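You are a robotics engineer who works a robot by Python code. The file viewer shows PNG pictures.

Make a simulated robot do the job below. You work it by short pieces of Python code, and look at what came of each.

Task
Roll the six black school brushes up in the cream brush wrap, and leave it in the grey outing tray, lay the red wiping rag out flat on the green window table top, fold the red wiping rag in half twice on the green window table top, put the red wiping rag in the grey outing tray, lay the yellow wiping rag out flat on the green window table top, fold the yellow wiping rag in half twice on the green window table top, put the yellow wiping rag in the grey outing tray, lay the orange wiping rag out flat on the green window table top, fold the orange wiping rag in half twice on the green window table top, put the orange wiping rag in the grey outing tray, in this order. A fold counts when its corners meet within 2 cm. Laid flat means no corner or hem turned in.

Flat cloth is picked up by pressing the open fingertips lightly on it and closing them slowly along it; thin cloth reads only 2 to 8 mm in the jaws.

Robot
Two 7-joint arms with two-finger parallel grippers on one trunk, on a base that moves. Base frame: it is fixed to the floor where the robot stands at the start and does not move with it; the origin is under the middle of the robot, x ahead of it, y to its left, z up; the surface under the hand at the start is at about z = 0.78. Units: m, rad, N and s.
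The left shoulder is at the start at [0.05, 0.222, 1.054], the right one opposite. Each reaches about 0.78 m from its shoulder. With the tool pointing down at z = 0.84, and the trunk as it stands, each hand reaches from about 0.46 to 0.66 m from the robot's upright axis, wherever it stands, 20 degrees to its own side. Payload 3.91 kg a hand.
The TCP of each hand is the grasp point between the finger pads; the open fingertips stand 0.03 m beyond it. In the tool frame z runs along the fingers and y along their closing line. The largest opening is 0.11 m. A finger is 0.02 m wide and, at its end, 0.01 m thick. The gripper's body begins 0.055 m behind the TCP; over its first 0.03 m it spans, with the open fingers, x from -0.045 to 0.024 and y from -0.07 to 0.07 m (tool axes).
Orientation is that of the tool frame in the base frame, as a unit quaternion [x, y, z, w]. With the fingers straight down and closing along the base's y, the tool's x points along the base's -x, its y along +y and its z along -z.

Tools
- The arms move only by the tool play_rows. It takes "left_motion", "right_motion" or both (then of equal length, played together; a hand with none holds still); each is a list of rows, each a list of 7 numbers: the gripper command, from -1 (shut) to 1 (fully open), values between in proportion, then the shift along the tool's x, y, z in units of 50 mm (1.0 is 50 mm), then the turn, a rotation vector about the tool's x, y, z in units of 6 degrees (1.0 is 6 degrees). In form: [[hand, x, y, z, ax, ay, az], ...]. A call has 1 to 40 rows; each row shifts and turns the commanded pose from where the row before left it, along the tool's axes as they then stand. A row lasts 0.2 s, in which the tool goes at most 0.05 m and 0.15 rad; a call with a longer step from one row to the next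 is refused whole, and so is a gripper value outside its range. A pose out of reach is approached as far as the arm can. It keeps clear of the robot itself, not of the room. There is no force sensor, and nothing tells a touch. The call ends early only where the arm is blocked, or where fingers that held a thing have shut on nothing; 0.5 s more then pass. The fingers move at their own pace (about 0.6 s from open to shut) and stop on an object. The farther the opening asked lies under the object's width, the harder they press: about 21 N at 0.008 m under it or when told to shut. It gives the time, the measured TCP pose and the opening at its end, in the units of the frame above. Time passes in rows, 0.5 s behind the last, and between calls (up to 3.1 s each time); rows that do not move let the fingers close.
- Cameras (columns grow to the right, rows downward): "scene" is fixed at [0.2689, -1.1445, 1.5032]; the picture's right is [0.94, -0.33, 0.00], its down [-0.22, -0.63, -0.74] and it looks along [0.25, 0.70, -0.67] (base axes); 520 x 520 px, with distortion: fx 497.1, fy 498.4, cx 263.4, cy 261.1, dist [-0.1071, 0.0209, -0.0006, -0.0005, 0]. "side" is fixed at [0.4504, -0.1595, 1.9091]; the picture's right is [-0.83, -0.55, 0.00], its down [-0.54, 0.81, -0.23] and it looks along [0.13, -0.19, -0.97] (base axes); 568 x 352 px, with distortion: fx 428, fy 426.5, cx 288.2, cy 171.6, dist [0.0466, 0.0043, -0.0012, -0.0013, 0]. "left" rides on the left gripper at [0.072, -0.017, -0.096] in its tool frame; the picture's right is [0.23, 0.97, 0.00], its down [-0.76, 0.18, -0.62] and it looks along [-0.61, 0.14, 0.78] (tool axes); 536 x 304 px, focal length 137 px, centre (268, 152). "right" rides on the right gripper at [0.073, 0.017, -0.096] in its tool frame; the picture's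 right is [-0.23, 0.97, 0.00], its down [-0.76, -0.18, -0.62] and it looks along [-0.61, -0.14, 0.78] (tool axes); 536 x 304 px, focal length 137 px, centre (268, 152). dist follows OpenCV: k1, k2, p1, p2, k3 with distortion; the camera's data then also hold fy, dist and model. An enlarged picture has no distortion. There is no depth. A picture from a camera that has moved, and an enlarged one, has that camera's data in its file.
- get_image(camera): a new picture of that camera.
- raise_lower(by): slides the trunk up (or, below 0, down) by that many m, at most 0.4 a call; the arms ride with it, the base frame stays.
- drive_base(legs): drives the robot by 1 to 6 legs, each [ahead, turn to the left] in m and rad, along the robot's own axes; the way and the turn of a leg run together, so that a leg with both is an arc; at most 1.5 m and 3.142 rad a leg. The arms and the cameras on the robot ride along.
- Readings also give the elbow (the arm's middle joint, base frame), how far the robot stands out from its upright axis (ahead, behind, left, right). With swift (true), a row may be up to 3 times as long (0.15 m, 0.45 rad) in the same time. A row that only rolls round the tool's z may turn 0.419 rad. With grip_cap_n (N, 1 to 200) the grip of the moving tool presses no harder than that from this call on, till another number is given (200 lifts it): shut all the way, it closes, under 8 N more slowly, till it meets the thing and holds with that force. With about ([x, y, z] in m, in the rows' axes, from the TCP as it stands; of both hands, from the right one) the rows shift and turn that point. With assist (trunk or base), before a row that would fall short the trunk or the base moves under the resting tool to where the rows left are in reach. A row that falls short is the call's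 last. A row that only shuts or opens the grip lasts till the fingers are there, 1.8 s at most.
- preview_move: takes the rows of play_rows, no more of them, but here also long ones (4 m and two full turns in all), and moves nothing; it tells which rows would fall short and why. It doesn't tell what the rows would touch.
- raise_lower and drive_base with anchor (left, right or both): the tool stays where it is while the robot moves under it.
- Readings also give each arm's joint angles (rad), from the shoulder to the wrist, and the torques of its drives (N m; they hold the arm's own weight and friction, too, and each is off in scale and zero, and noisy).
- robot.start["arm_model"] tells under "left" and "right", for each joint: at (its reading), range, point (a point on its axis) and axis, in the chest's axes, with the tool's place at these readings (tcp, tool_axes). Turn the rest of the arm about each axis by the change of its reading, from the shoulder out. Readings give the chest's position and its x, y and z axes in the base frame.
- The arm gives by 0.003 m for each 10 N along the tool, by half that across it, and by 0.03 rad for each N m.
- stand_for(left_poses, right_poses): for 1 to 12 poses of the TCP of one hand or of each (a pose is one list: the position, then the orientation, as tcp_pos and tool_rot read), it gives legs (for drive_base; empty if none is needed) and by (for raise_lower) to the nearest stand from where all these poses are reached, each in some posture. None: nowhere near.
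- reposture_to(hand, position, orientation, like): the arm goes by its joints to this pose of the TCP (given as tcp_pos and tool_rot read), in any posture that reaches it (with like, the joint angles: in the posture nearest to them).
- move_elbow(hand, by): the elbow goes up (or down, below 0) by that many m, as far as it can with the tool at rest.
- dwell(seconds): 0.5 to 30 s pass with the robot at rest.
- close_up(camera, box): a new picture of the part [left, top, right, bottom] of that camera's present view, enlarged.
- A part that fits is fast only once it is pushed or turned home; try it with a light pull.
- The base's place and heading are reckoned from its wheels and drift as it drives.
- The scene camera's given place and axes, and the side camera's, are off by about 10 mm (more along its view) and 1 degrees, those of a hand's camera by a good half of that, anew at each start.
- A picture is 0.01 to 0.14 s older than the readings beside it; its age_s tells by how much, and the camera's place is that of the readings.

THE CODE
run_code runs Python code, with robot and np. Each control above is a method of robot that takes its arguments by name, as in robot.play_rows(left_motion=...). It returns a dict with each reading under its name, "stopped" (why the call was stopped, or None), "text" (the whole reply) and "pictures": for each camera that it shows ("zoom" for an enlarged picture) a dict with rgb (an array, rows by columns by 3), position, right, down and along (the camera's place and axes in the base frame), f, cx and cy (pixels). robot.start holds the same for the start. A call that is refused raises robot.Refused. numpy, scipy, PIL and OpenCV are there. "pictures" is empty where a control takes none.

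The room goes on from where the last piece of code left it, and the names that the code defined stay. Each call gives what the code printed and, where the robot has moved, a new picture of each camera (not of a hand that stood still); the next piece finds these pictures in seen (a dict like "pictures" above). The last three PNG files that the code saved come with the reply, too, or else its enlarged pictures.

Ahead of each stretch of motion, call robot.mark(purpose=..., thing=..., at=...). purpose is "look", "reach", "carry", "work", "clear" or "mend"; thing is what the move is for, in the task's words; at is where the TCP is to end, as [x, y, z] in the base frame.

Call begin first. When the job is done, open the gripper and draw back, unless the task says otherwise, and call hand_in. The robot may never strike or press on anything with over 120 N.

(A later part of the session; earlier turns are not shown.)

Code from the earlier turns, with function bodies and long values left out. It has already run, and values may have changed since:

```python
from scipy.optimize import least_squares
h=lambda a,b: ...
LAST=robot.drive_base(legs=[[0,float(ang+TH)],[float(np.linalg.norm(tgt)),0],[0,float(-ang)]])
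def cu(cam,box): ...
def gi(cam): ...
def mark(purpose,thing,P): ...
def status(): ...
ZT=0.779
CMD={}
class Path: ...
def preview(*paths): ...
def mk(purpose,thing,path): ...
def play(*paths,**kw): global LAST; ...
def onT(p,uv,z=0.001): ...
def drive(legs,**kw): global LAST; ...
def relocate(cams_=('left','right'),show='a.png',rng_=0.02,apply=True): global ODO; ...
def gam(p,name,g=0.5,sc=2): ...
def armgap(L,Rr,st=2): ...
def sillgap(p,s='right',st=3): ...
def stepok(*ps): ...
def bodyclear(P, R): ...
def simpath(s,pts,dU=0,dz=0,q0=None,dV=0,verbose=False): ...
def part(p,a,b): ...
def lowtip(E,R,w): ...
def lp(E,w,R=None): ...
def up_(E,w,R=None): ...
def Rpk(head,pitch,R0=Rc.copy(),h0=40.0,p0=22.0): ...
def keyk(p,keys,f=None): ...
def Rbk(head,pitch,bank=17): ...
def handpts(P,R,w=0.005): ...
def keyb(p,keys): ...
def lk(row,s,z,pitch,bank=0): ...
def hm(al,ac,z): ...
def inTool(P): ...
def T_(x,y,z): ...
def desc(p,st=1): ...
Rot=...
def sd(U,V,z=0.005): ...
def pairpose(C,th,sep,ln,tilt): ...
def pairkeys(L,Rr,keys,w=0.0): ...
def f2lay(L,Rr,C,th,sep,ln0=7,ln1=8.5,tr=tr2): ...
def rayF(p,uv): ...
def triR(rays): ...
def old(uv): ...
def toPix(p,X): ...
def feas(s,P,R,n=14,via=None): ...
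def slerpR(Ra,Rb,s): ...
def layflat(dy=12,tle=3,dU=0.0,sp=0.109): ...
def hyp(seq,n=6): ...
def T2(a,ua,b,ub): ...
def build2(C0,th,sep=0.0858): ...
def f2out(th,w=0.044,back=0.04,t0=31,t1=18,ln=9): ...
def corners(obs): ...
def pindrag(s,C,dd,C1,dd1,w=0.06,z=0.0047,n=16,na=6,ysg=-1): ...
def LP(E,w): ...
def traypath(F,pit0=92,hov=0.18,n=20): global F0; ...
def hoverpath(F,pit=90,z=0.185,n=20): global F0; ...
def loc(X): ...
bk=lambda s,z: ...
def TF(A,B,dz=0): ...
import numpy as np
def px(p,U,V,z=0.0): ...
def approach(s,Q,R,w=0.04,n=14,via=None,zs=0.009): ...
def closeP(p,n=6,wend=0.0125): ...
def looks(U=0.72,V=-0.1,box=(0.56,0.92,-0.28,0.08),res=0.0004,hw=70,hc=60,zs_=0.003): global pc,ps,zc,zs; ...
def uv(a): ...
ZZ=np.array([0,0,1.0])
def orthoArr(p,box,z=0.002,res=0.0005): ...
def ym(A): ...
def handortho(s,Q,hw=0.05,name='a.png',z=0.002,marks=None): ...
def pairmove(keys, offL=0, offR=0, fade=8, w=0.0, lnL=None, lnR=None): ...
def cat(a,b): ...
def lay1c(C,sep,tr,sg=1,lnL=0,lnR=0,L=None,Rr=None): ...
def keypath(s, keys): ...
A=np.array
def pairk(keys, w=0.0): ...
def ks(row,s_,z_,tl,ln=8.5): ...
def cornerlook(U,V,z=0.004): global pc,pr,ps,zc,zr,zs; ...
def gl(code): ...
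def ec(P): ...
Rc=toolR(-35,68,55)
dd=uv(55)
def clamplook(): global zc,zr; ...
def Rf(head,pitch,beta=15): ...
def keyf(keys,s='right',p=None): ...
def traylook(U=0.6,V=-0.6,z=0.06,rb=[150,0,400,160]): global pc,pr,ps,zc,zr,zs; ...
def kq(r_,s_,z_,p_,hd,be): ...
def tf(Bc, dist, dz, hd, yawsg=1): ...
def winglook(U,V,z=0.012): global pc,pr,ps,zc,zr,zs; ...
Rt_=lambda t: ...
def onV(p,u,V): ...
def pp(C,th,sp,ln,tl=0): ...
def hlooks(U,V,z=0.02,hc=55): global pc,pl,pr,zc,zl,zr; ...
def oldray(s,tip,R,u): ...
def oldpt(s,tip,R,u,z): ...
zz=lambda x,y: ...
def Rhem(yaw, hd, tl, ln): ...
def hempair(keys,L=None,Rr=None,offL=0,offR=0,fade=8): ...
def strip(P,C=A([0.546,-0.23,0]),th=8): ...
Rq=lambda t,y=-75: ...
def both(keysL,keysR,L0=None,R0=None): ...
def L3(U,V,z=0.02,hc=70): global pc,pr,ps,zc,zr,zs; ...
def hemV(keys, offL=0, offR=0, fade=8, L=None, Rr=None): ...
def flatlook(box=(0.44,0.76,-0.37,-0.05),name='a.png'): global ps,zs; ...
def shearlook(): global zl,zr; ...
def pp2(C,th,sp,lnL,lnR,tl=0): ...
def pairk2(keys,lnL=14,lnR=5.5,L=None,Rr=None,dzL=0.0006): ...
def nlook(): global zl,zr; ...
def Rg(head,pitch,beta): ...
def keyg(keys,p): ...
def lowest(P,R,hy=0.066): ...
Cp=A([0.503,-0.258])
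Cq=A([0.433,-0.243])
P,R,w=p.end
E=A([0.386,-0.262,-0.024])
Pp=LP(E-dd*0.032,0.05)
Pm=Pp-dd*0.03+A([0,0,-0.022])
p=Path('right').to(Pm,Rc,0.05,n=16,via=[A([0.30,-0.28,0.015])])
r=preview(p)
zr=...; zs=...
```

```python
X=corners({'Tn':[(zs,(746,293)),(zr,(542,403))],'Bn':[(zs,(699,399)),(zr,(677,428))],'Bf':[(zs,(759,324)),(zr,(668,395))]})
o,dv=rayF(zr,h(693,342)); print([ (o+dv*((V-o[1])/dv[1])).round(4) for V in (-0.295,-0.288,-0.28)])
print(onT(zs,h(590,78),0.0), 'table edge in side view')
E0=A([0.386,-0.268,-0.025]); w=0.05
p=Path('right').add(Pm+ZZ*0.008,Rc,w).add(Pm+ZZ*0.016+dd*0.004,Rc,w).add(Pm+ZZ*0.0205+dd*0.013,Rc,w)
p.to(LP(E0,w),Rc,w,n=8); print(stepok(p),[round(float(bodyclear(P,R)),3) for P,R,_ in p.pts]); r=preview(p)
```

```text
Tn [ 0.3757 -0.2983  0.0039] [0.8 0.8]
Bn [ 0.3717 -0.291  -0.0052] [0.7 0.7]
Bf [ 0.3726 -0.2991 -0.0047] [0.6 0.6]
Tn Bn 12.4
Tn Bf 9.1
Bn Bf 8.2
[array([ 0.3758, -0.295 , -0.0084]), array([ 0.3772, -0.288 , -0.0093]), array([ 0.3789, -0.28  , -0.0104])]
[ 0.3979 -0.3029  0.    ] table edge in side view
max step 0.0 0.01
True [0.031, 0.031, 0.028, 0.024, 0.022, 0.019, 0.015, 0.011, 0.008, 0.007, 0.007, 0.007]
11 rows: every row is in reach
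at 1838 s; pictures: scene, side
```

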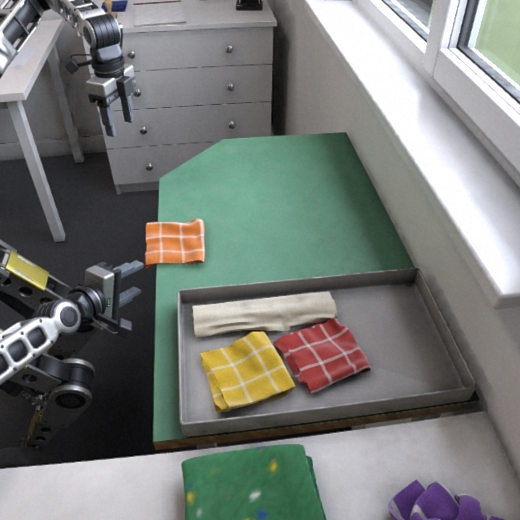

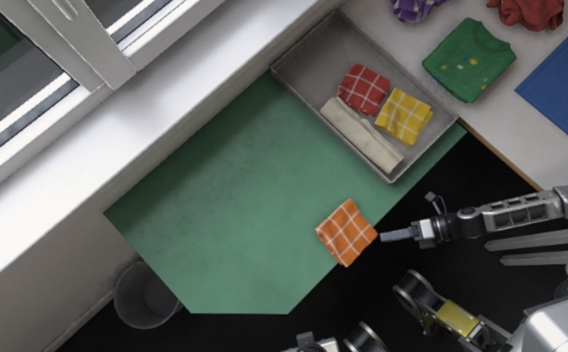

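```python
E0=A([0.386,-0.272,-0.026]); E1=A([0.3835,-0.2755,0.002]); w=0.05
p=Path('right').add(Pm+ZZ*0.008,Rc,w).add(Pm+ZZ*0.016+dd*0.003,Rc,w).add(Pm+ZZ*0.0205+dd*0.011,Rc,w)
p.to(LP(E0,w),Rc,w,n=7)
for f,ww in ((0.2,0.046),(0.45,0.04),(0.7,0.033),(0.9,0.026),(1.0,0.02)): p.add(LP(E0+(E1-E0)*f,ww),Rc,ww)
print(stepok(p),min(float(bodyclear(P,R)) for P,R,_ in p.pts)); r=preview(p)
if 'short' not in r['text']:
    mk('reach','orange wiping rag',p); play(p)
    pr=gi('right'); b=px(pr,0.385,-0.285,0.0); zr=cu('right',[b[0]-40,b[1]-25,b[0]+40,b[1]+25]); gam(zr,'r.png',0.55,2)
    pc=gi('scene'); b=px(pc,0.38,-0.28,0.0); zc=cu('scene',[b[0]-20,b[1]-20,b[0]+20,b[1]+20]); gam(zc,'sc.png',0.7,2)
    ps=gi('side'); a=px(ps,0.385,-0.285,0.0); zs=cu('side',[a[0]-22,a[1]-14,a[0]+22,a[1]+14]); gam(zs,'o1.png',0.7,2)
```

```text
max step 0.0 0.009
True 0.006328158581444322
15 rows: every row is in reach
right tip [ 0.3855 -0.2726  0.0105] err mm [-0.2 -0.2 -0.8] rot err [-0. -0. -0.] w 0.0205 q [ 0.44  1.06 -1.02  2.21 -2.51  0.3   1.84] tq [7.56, 4.68, 4.98, 4.5]
at 1841 s; pictures: scene, right, side, r.png, sc.png, o1.png
```

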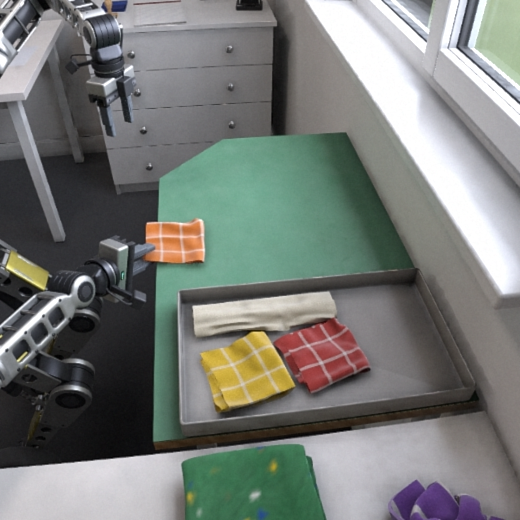

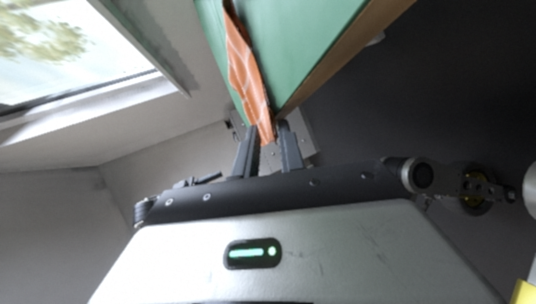

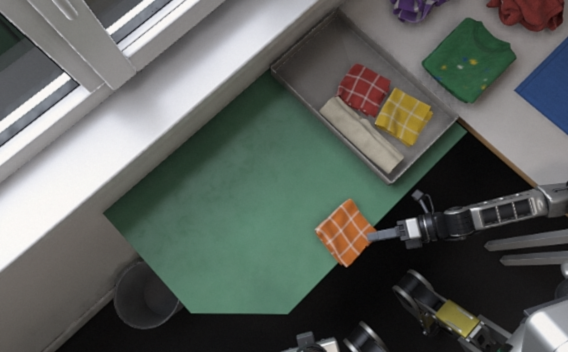

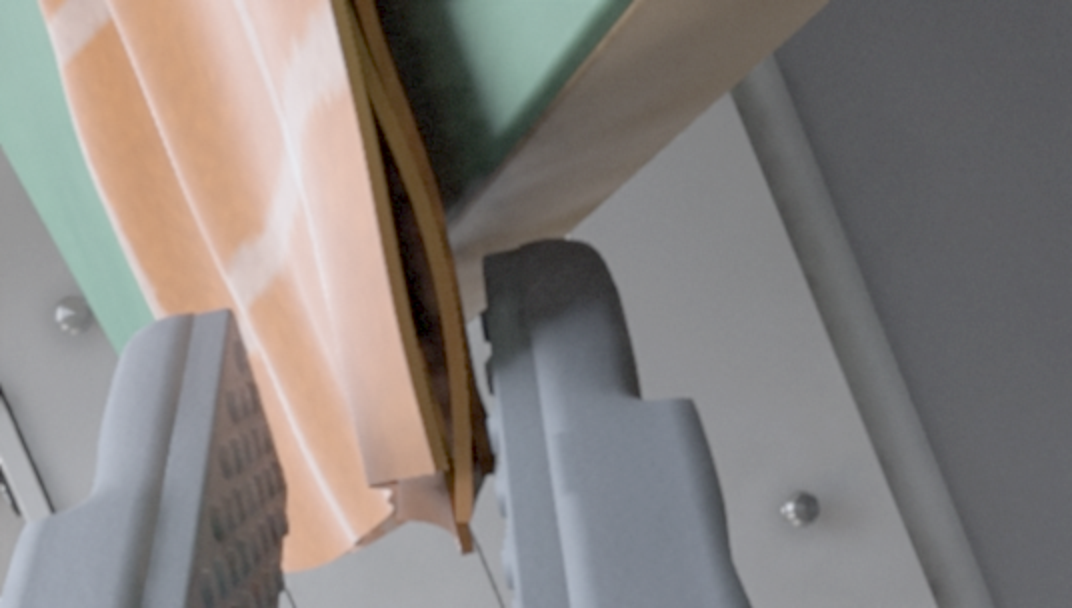

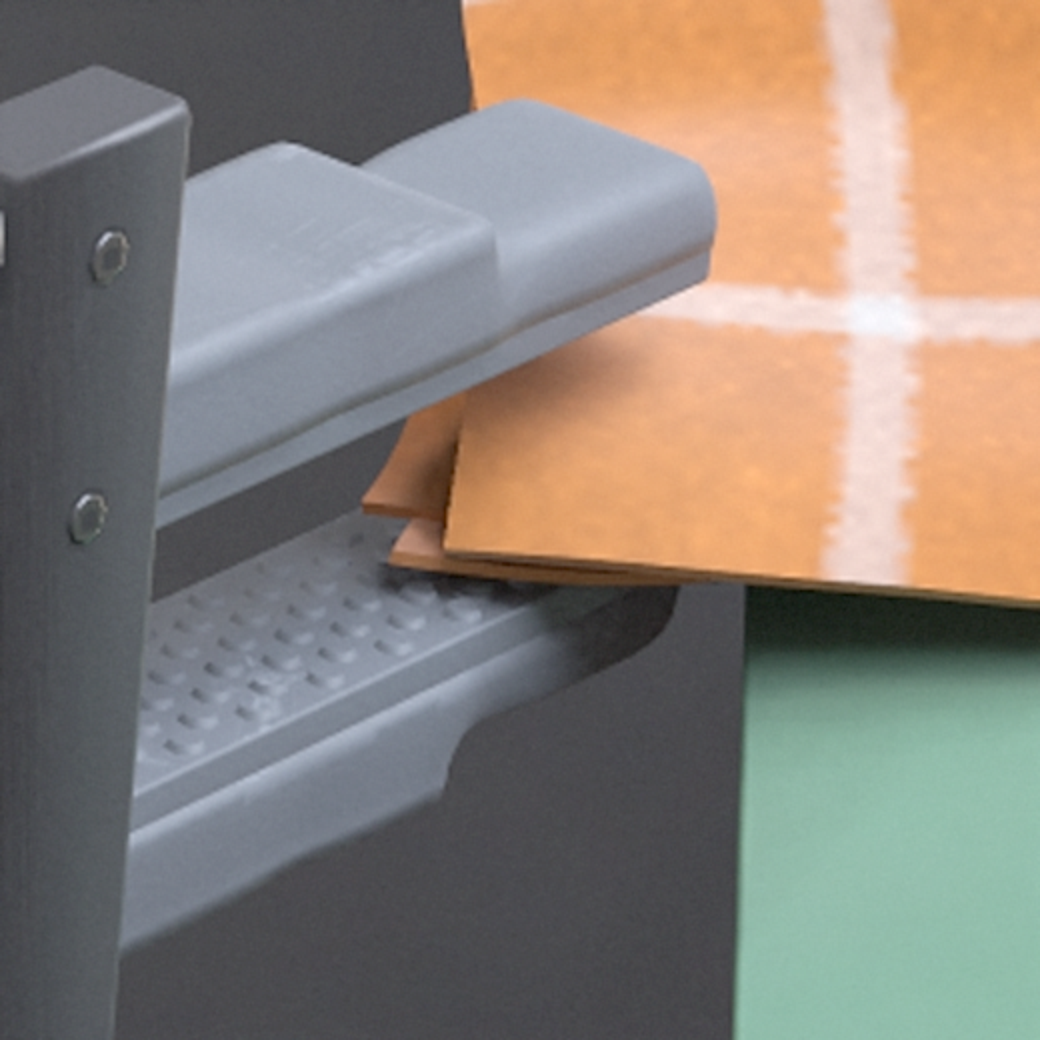

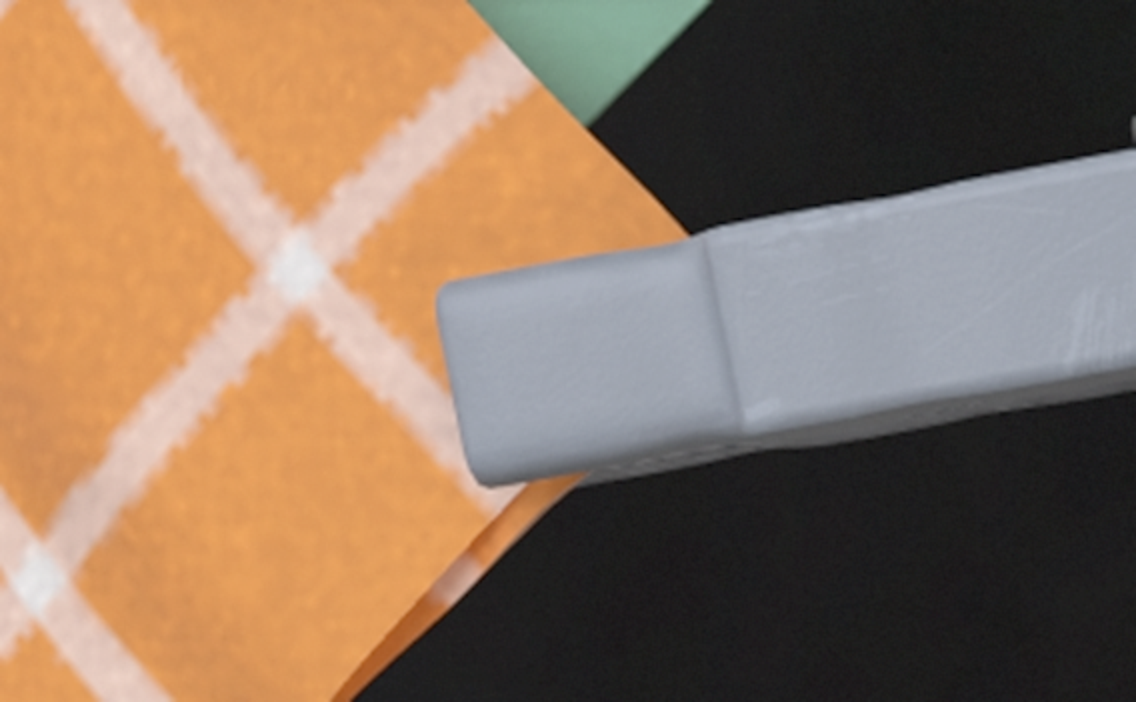

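```python
p=Path('right')
for ww in (0.0135,): p.add(LP(E1+ZZ*0.0005,ww),Rc,ww)
Pc_=LP(E1+ZZ*0.001,0.006); p.add(Pc_,Rc,0.0).add(Pc_,Rc,0.0).wait(1)
n0=len(p.pts)
keyk(p,[(0,*Pc_,40,22,0),(4,0.392,-0.269,0.045,40,28,0),(9,0.415,-0.256,0.115,40,45,0),(14,0.438,-0.245,0.18,40,63,0),(18,0.447,-0.24,0.21,40,73,0)])
print(stepok(p),min(float(bodyclear(P,R)) for P,R,_ in p.pts)); r=preview(p); armgap(Path('left'),p,4)
if 'short' not in r['text']:
    mk('carry','orange wiping rag',p); play(part(p,0,n0)); 
    if 0.003<LAST['right_grip_width']<0.008: play(part(p,n0-1,len(p.pts)))
    pr=gi('right'); gam(pr,'r.png',0.8,2)
    pc=gi('scene'); b=px(pc,0.45,-0.24,0.14); zc=cu('scene',[b[0]-50,b[1]-50,b[0]+50,b[1]+50]); gam(zc,'sc.png',0.7,2); gam(gi('left'),'l.png',0.8,2)
```

```text
max step 0.067 0.018
True 0.015094051818966756
22 rows: every row is in reach
(0, 282, (0.22)) (4, 286, (0.22)) (8, 259, (0.22)) (12, 229, (0.22)) (16, 216, (0.25)) (20, 209, (0.27)) (22, 209, (0.27))
[ 2.38  0.99 -2.19  2.19  1.97 -1.41  0.51] [ 1.55  0.45 -1.07  1.58 -1.48  1.71  1.9 ]
right tip [ 0.3843 -0.2746  0.0065] err mm [ 0.2 -0.   0.7] rot err [ 0.2 -0.2  0. ] w 0.0047 q [ 0.42  1.06 -1.02  2.2  -2.51  0.27  1.83] tq [5.22, 4.83, 4.04, 3.26]
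right tip [ 0.4474 -0.2399  0.2095] err mm [ 0.4  0.1 -0.5] rot err [-0.1 -0.2  0.2] w 0.0043 q [ 1.55  0.45 -1.07  1.58 -1.48  1.71  1.9 ] tq [13.56, 0.54, 6.29, 1.28]
at 1846 s; pictures: scene, right, side, r.png, sc.png, l.png
```

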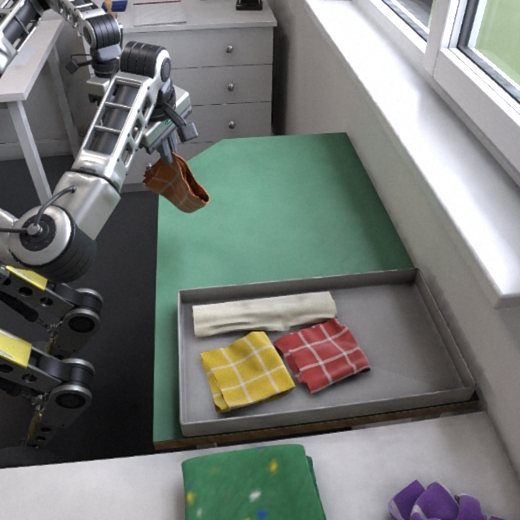

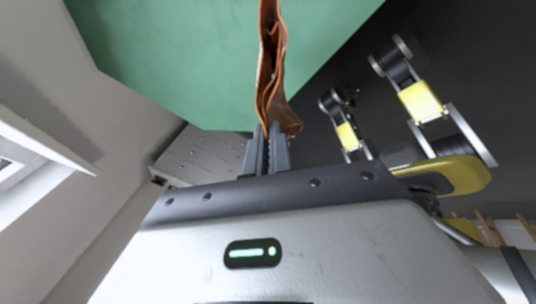

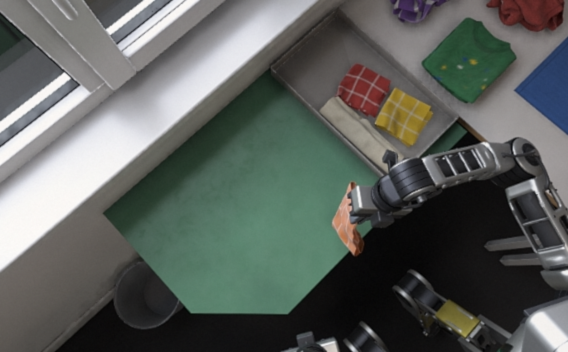

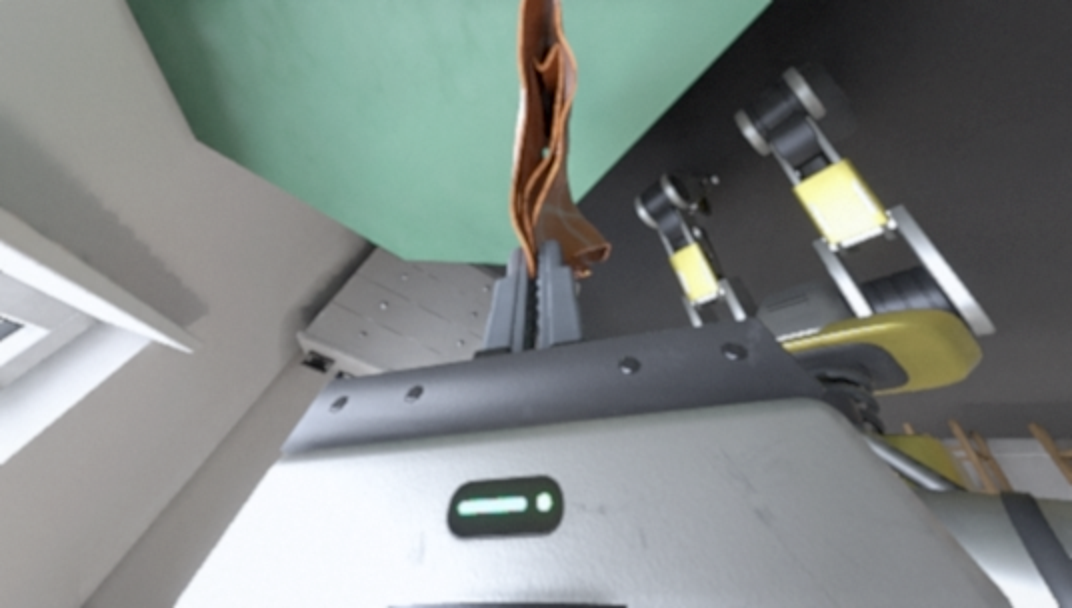

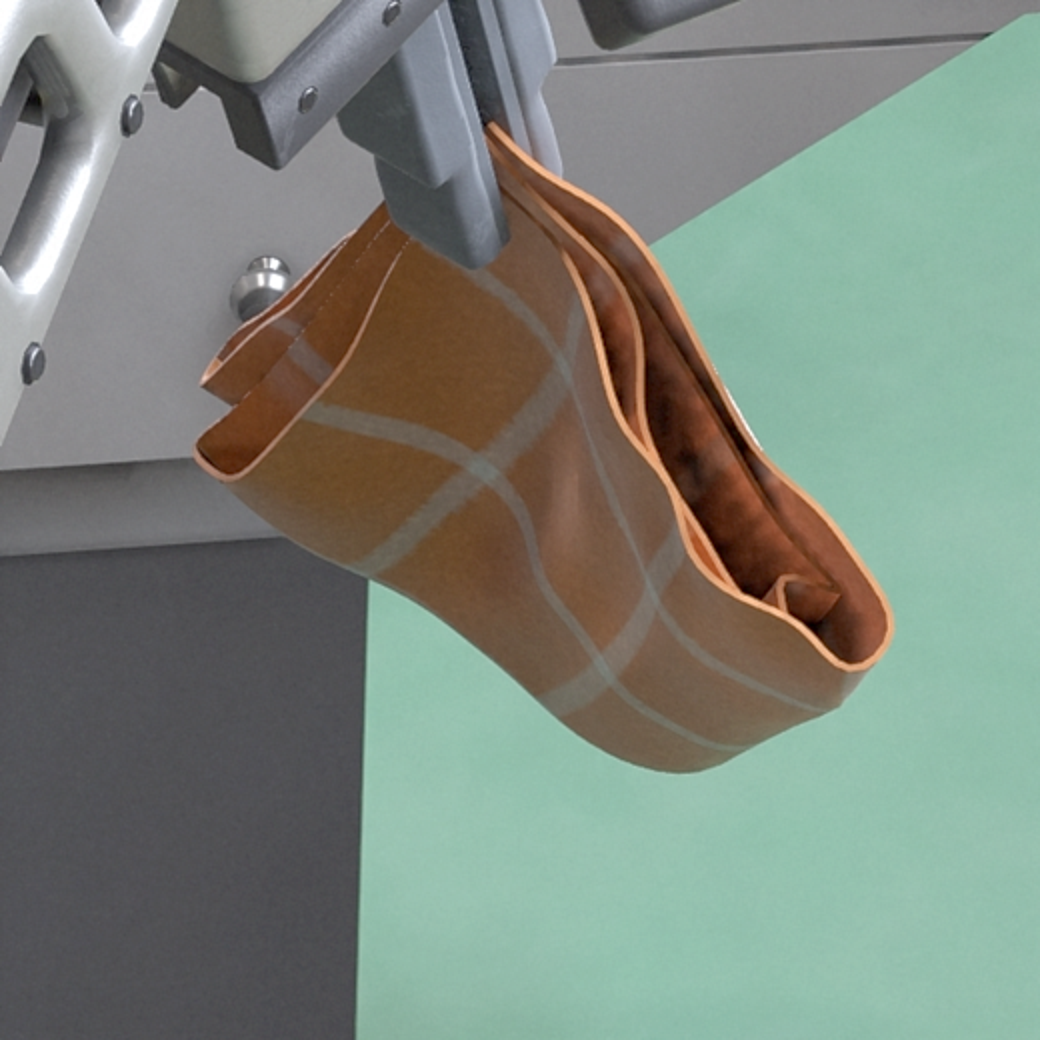

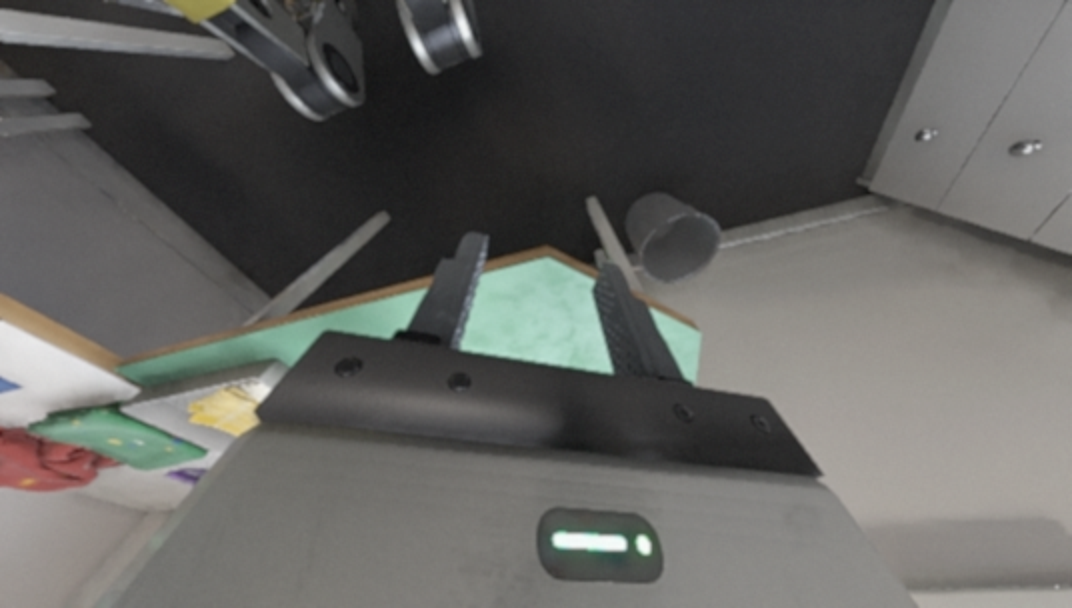

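```python
mark('carry','orange wiping rag',A([0.62,-0.24,ZT+0.24]))
drive([[0.17,0]]); relocate(); status()
pc=gi('scene'); b=px(pc,0.62,-0.24,0.14); zc=cu('scene',[b[0]-50,b[1]-50,b[0]+50,b[1]+50]); gam(zc,'sc.png',0.7,2)
pl=gi('left'); b=px(pl,0.62,-0.24,0.14); print(b)
ps=gi('side'); a=px(ps,0.63,-0.235,0.14); zs=cu('side',[a[0]-55,a[1]-45,a[0]+55,a[1]+45]); gam(zs,'o1.png',0.7,2)
```

```text
chest [ 0.151  -0.2053  1.0537] heading 0.2 None
points 238 inliers 228 ODO [ 0.0048  0.0069 -0.019 ] -> [ 0.0055  0.0082 -0.0217]
left tcp [0.4937 0.0208 0.9473] tip [0.4938 0.0207 0.9173] z [ 0. -0. -1.] yaw 150.1 w 0.0605 q [ 2.38  0.99 -2.19  2.19  1.96 -1.41  0.51] tq [8.15, -3.08, 4.47, -1.67, -0.17, 0.05, -0.14] elb z 1.174
right tcp [ 0.6148 -0.2497  1.0167] tip [ 0.6163 -0.2389  0.9887] z [ 0.05  0.36 -0.93] yaw -40.3 w 0.0043 q [ 1.55  0.44 -1.07  1.58 -1.48  1.71  1.9 ] tq [13.88, 0.63, 6.1, 0.56, 0.1, -0.31, 0.04] elb z 1.058
t 1847.9 stopped None chest [ 0.1514 -0.2039  1.0537]
[159.0966 219.724 ]
at 1850 s; pictures: scene, right, left, side, a.png, sc.png, o1.png
```

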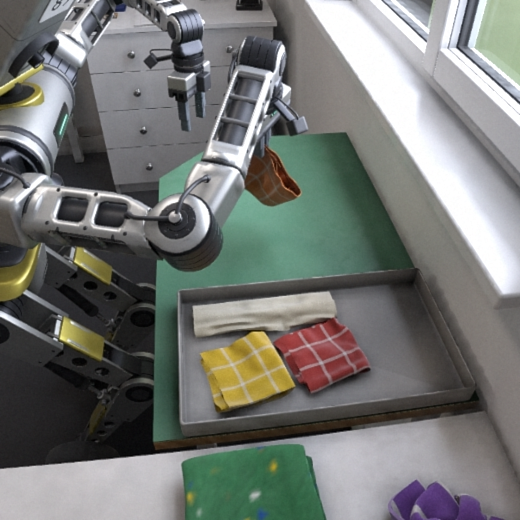

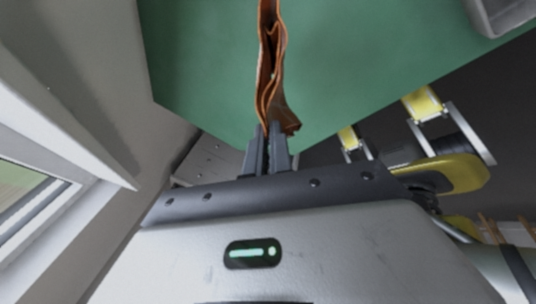

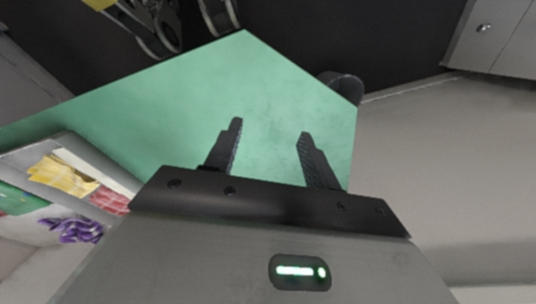

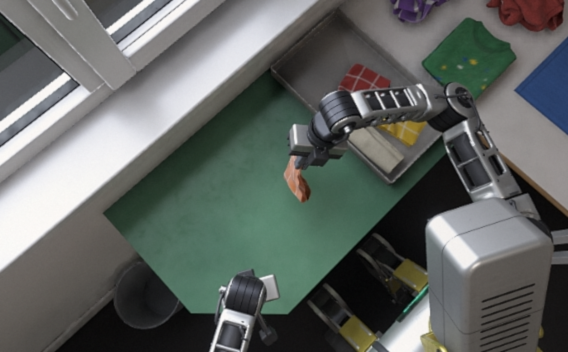

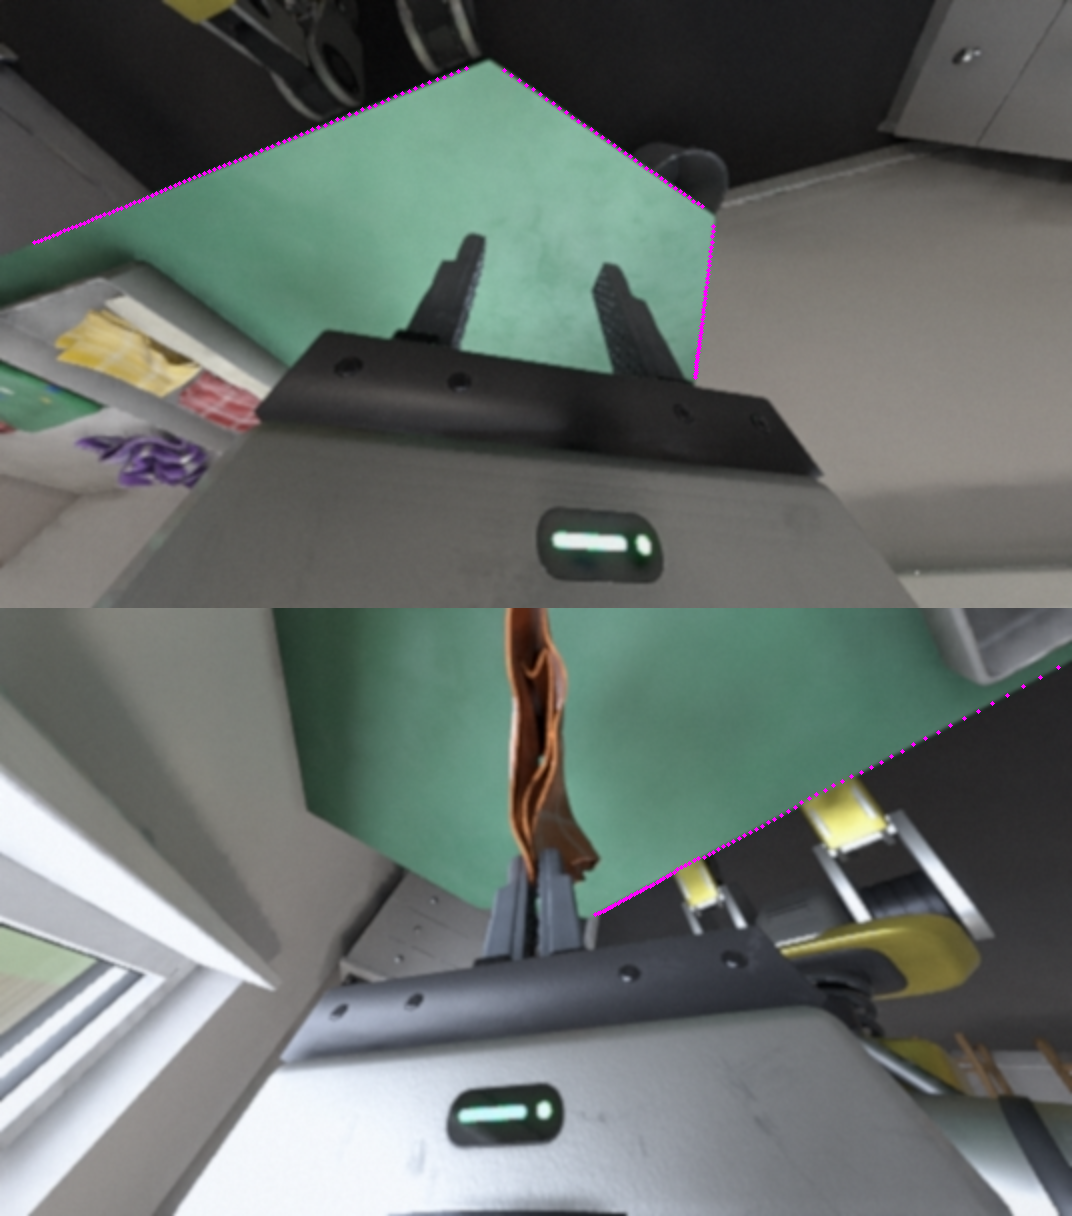

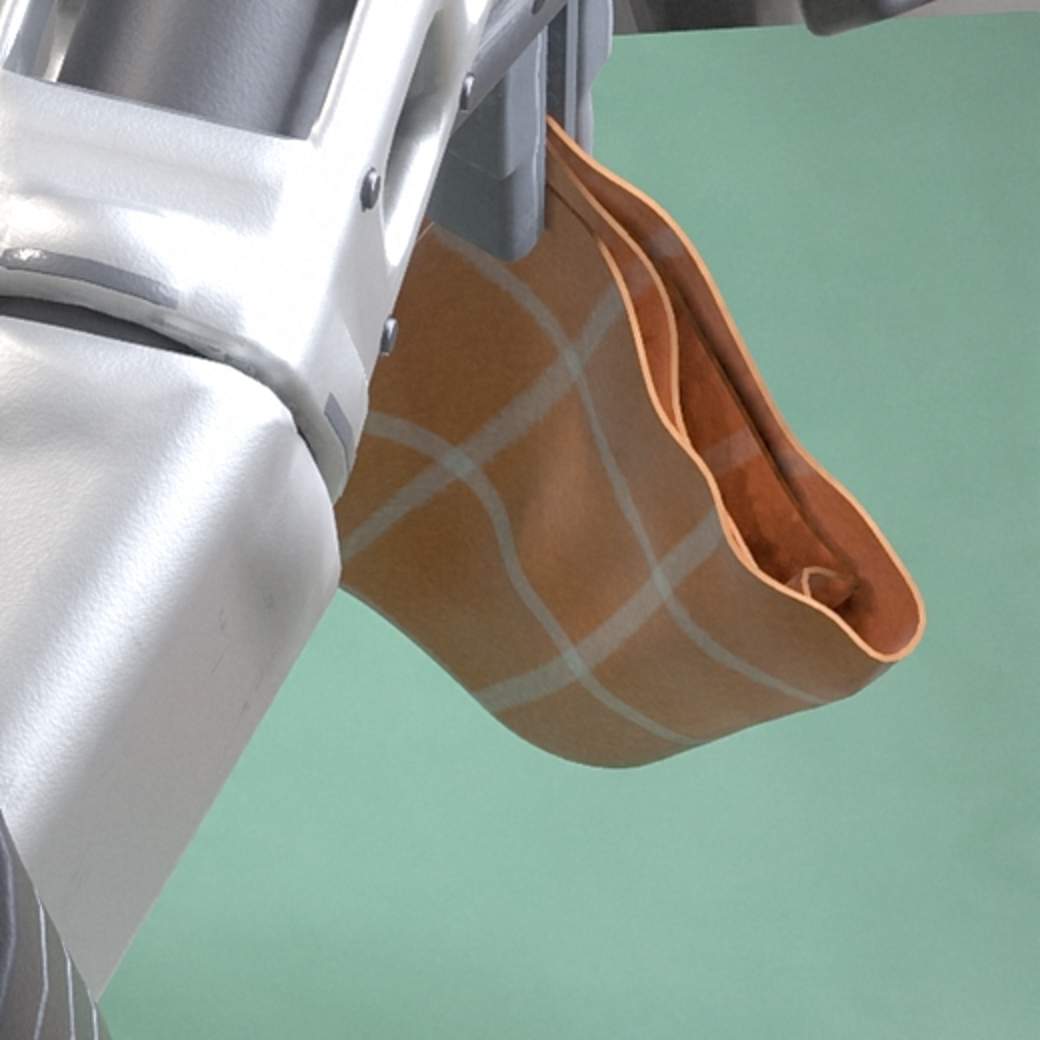

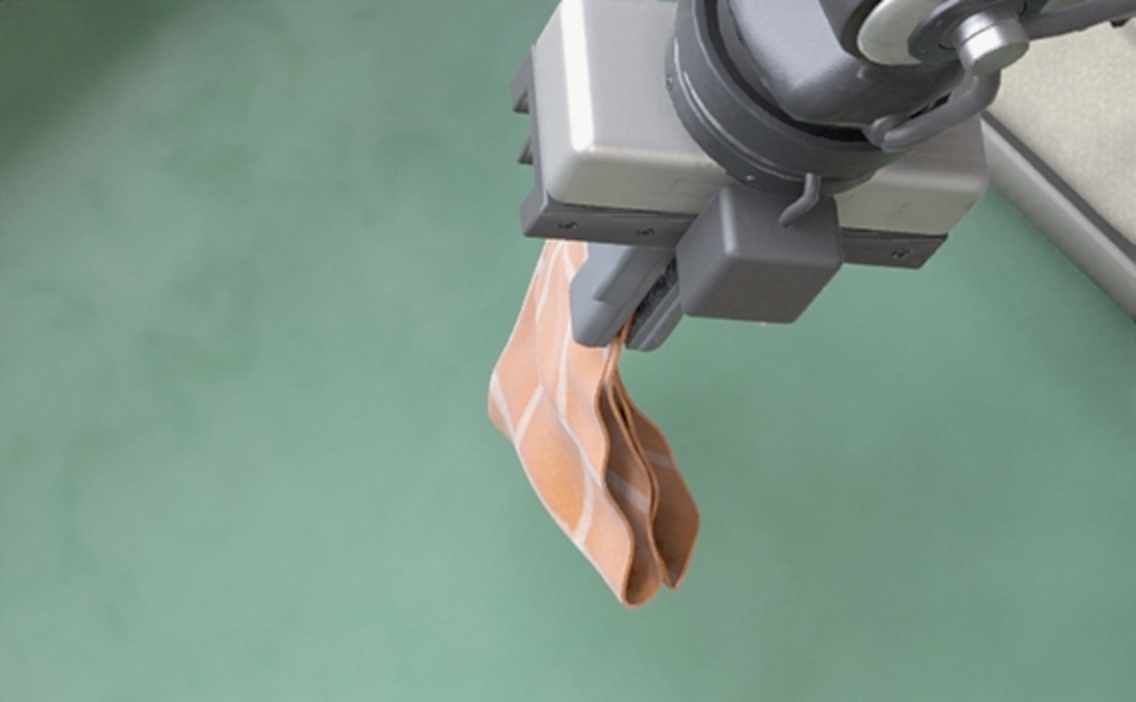

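```python
P,R,_=CMD['right']; print(np.degrees(Rot.from_matrix(Rf(40,73,15)@R.T).as_rotvec()).round(1), np.abs(Rg(80,80,27)-Rf(260,100,27)).max())
KS=[(0,*P,40,73,15,0),(6,0.635,-0.25,0.208,72,84,17,0),(18,0.715,-0.295,0.192,165,92,22,0),(28,0.79,-0.34,0.172,238,96,26,0),(34,0.812,-0.362,0.16,259,99,27,0)]
pS=keyf(KS); print(stepok(pS))
KT=[(0,0.812,-0.362,0.16,79,81,27,0),(5,0.81,-0.408,0.148,79,77,27,0),(8,0.808,-0.445,0.131,78,72,27,0),(11,0.804,-0.482,0.107,75,67,27,0),(14,0.798,-0.518,0.078,71,61,27,0),(17,0.791,-0.55,0.048,68,57,27,0),(20,0.783,-0.571,0.028,66,54,27,0)]
pA=Path('right'); pA.pts=list(pS.pts); keyg(KT,pA); nA=len(pA.pts)
Pe,Re,_=pA.end
for s_,z_ in ((.007,.003),(.015,.01),(.025,.02),(.035,.032),(.043,.047)): pA.add(Pe-uv(52)*s_+ZZ*z_,Re,0.026)
sillgap(pA,st=3); bad,Q=simpath('right',pA.pts); print(bad); print(Q[[0,10,20,34,42,48,54,59]].round(2)); r=preview(pA); print(stepok(pA))
print(lowest(Pe,Re)); armgap(Path('left'),pA,6)
```

```text
[ 1.7  2.  -5.2] 1.1102230246251565e-16
max step 0.145 0.009
True
sill/wall [(0, 154, 212), (3, 122, 177), (6, 96, 147), (9, 78, 128), (12, 55, 106, 'X'), (15, 58, 112, 'X'), (18, 63, 122), (21, 57, 119), (24, 48, 110), (27, 45, 107), (30, 46, 108), (33, 38, 100), (36, 37, 99), (39, 39, 101), (42, 44, 105), (45, 61, 112), (48, 83, 123), (51, 109, 134), (54, 130, 145), (57, 128, 160), (59, 123, 172)] [ 1.89  1.13 -2.19  1.34 -0.97  0.58 -2.68]
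[12, 13, 14, 15, 16]
[[ 1.55  0.44 -1.07  1.58 -1.48  1.71  1.9 ]
 [ 1.91  0.   -1.84  0.63 -0.97  1.97  0.47]
 [ 2.06 -0.2  -2.51  0.62 -0.84  1.65 -1.05]
 [ 2.1   0.31 -2.33  1.13 -1.11  0.9  -2.26]
 [ 2.05  0.6  -2.31  1.23 -1.09  0.76 -2.41]
 [ 1.93  0.83 -2.28  1.27 -1.04  0.57 -2.5 ]
 [ 1.74  0.99 -2.17  1.25 -0.92  0.46 -2.68]
 [ 1.89  1.13 -2.19  1.34 -0.97  0.58 -2.68]]
59 rows: right hand would fall short: row 7, 8 (row 7: joint 3, 6 at its end (1 is at the shoulder); short by 0.004 m and 0.052 rad; another posture of the arm reaches the last pose; with assist the robot looks for a place from which the rows are in reach)
max step 0.145 0.017
True
[[ 0.69  -0.629  0.041]
 [ 0.726 -0.661  0.06 ]
 [ 0.644 -0.553  0.074]]
(0, 209, (0.27)) (6, 221, (0.27)) (12, 228, (0.27), 'X') (18, 229, (0.27)) (24, 237, (0.27)) (30, 287, (0.27)) (36, 338, (0.25)) (42, 402, (0.22)) (48, 468, (0.22)) (54, 518, (0.22)) (59, 535, (0.22))
[ 2.38  0.99 -2.19  2.19  1.97 -1.41  0.51] [ 1.89  1.13 -2.19  1.34 -0.97  0.58 -2.68]
at 1850 s; pictures: scene, side
```

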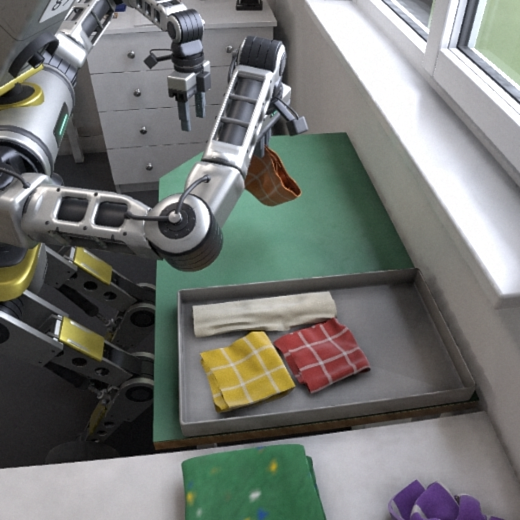

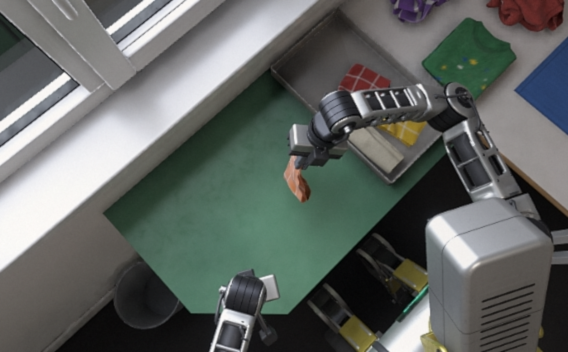

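```python
sol=least_squares(lambda v: Rot.from_matrix(Rf(*v)@R.T).as_rotvec(),[40,73,15]); print(sol.x,sol.cost)
KS=[(0,*P,*sol.x,0),(7,0.612,-0.252,0.205,85,82,9,0),(19,0.66,-0.29,0.19,172,88,14,0),(29,0.765,-0.335,0.172,240,95,24,0),(35,0.812,-0.362,0.16,259,99,27,0)]
pS=keyf(KS); print(stepok(pS))
pA=Path('right'); pA.pts=list(pS.pts); keyg(KT,pA); nA=len(pA.pts)
Pe,Re,_=pA.end
for s_,z_ in ((.007,.003),(.015,.01),(.025,.02),(.035,.032),(.043,.047)): pA.add(Pe-uv(52)*s_+ZZ*z_,Re,0.026)
sillgap(pA,st=3); bad,Q=simpath('right',pA.pts); print(bad); print(Q[[0,5,10,15,20,35,42,48,55,60]].round(2)); r=preview(pA); print(stepok(pA))
```

```text
[45.9815 72.639  12.2826] 2.4706934937871224e-13
max step 0.135 0.012
True
sill/wall [(0, 154, 212), (3, 140, 196), (6, 134, 187), (9, 126, 180), (12, 113, 167), (15, 114, 169), (18, 120, 179), (21, 112, 174), (24, 91, 153), (27, 77, 139), (30, 65, 127), (33, 48, 110), (36, 36, 98), (39, 39, 101), (42, 42, 104), (45, 53, 109), (48, 75, 119), (51, 101, 130), (54, 123, 141), (57, 130, 154), (60, 123, 172)] [ 1.36  1.18 -1.42  1.34 -1.36  0.79 -2.54]
[]
[[ 1.55  0.44 -1.07  1.58 -1.48  1.71  1.9 ]
 [ 1.6   0.34 -1.12  1.39 -1.42  1.89  1.41]
 [ 1.71  0.27 -1.28  1.23 -1.35  1.97  0.78]
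 [ 1.83  0.18 -1.54  1.07 -1.31  1.97  0.01]
 [ 1.85  0.16 -1.61  1.08 -1.47  1.93 -0.67]
 [ 1.74  0.45 -1.61  1.13 -1.72  1.26 -2.2 ]
 [ 1.67  0.68 -1.56  1.22 -1.66  1.14 -2.3 ]
 [ 1.51  0.9  -1.51  1.27 -1.57  0.92 -2.36]
 [ 1.3   1.05 -1.45  1.25 -1.4   0.68 -2.5 ]
 [ 1.36  1.18 -1.42  1.34 -1.36  0.79 -2.54]]
60 rows: every row is in reach
max step 0.135 0.017
True
at 1850 s; pictures: scene, side
```

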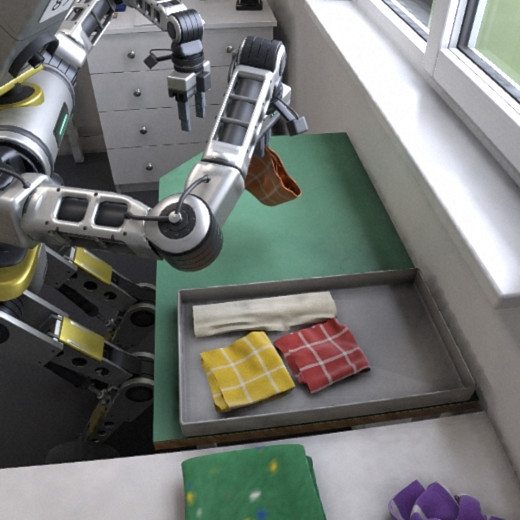

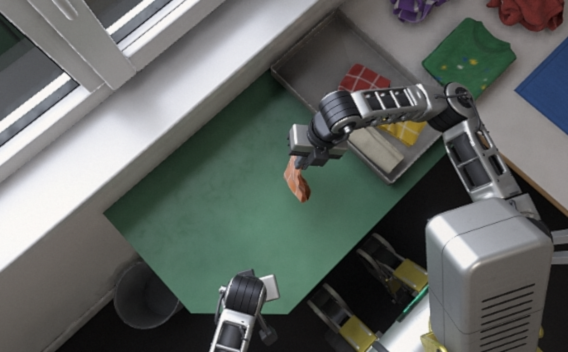

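```python
mk('carry','orange wiping rag',pS); play(pS); status()
def tl2(U=0.81,V=-0.42,z=0.07,hc=60):
    global zc,zs,zr,pc,ps,pr
    pc=gi('scene'); b=px(pc,U,V,z); zc=cu('scene',[b[0]-hc,b[1]-hc,b[0]+hc,b[1]+hc]); gam(zc,'sc.png',0.65,2)
    ps=gi('side'); a=px(ps,U,V,z*0.6); zs=cu('side',[a[0]-65,a[1]-42,a[0]+65,a[1]+42]); gam(zs,'o1.png',0.65,2)
    pr=gi('right'); gam(pr,'r.png',0.7,2)
tl2(0.81,-0.38,0.08)
```

```text
right tip [ 0.8112 -0.3615  0.1608] err mm [-0.8  0.5  0.8] rot err [ 0.  -0.1 -0.1] w 0.0043 q [ 1.82  0.45 -1.74  1.14 -1.63  1.2  -2.18] tq [16.3, 0.33, 5.97, -0.49]
left tcp [0.4944 0.0208 0.9474] tip [0.4944 0.0207 0.9174] z [ 0. -0. -1.] yaw 150.1 w 0.0605 q [ 2.38  0.99 -2.19  2.19  1.97 -1.41  0.51] tq [7.55, -3.77, 4.57, -1.94, -0.14, 0.05, -0.17] elb z 1.174
right tcp [ 0.797  -0.363   0.9662] tip [ 0.8112 -0.3615  0.9398] z [ 0.47  0.05 -0.88] yaw 164.3 w 0.0043 q [ 1.82  0.45 -1.74  1.14 -1.63  1.2  -2.18] tq [16.3, 0.33, 5.97, -0.49, -0.28, -0.31, 0.09] elb z 1.117
t 1857.9 stopped None chest [ 0.1519 -0.2039  1.0533]
at 1859 s; pictures: scene, right, side, sc.png, o1.png, r.png
```

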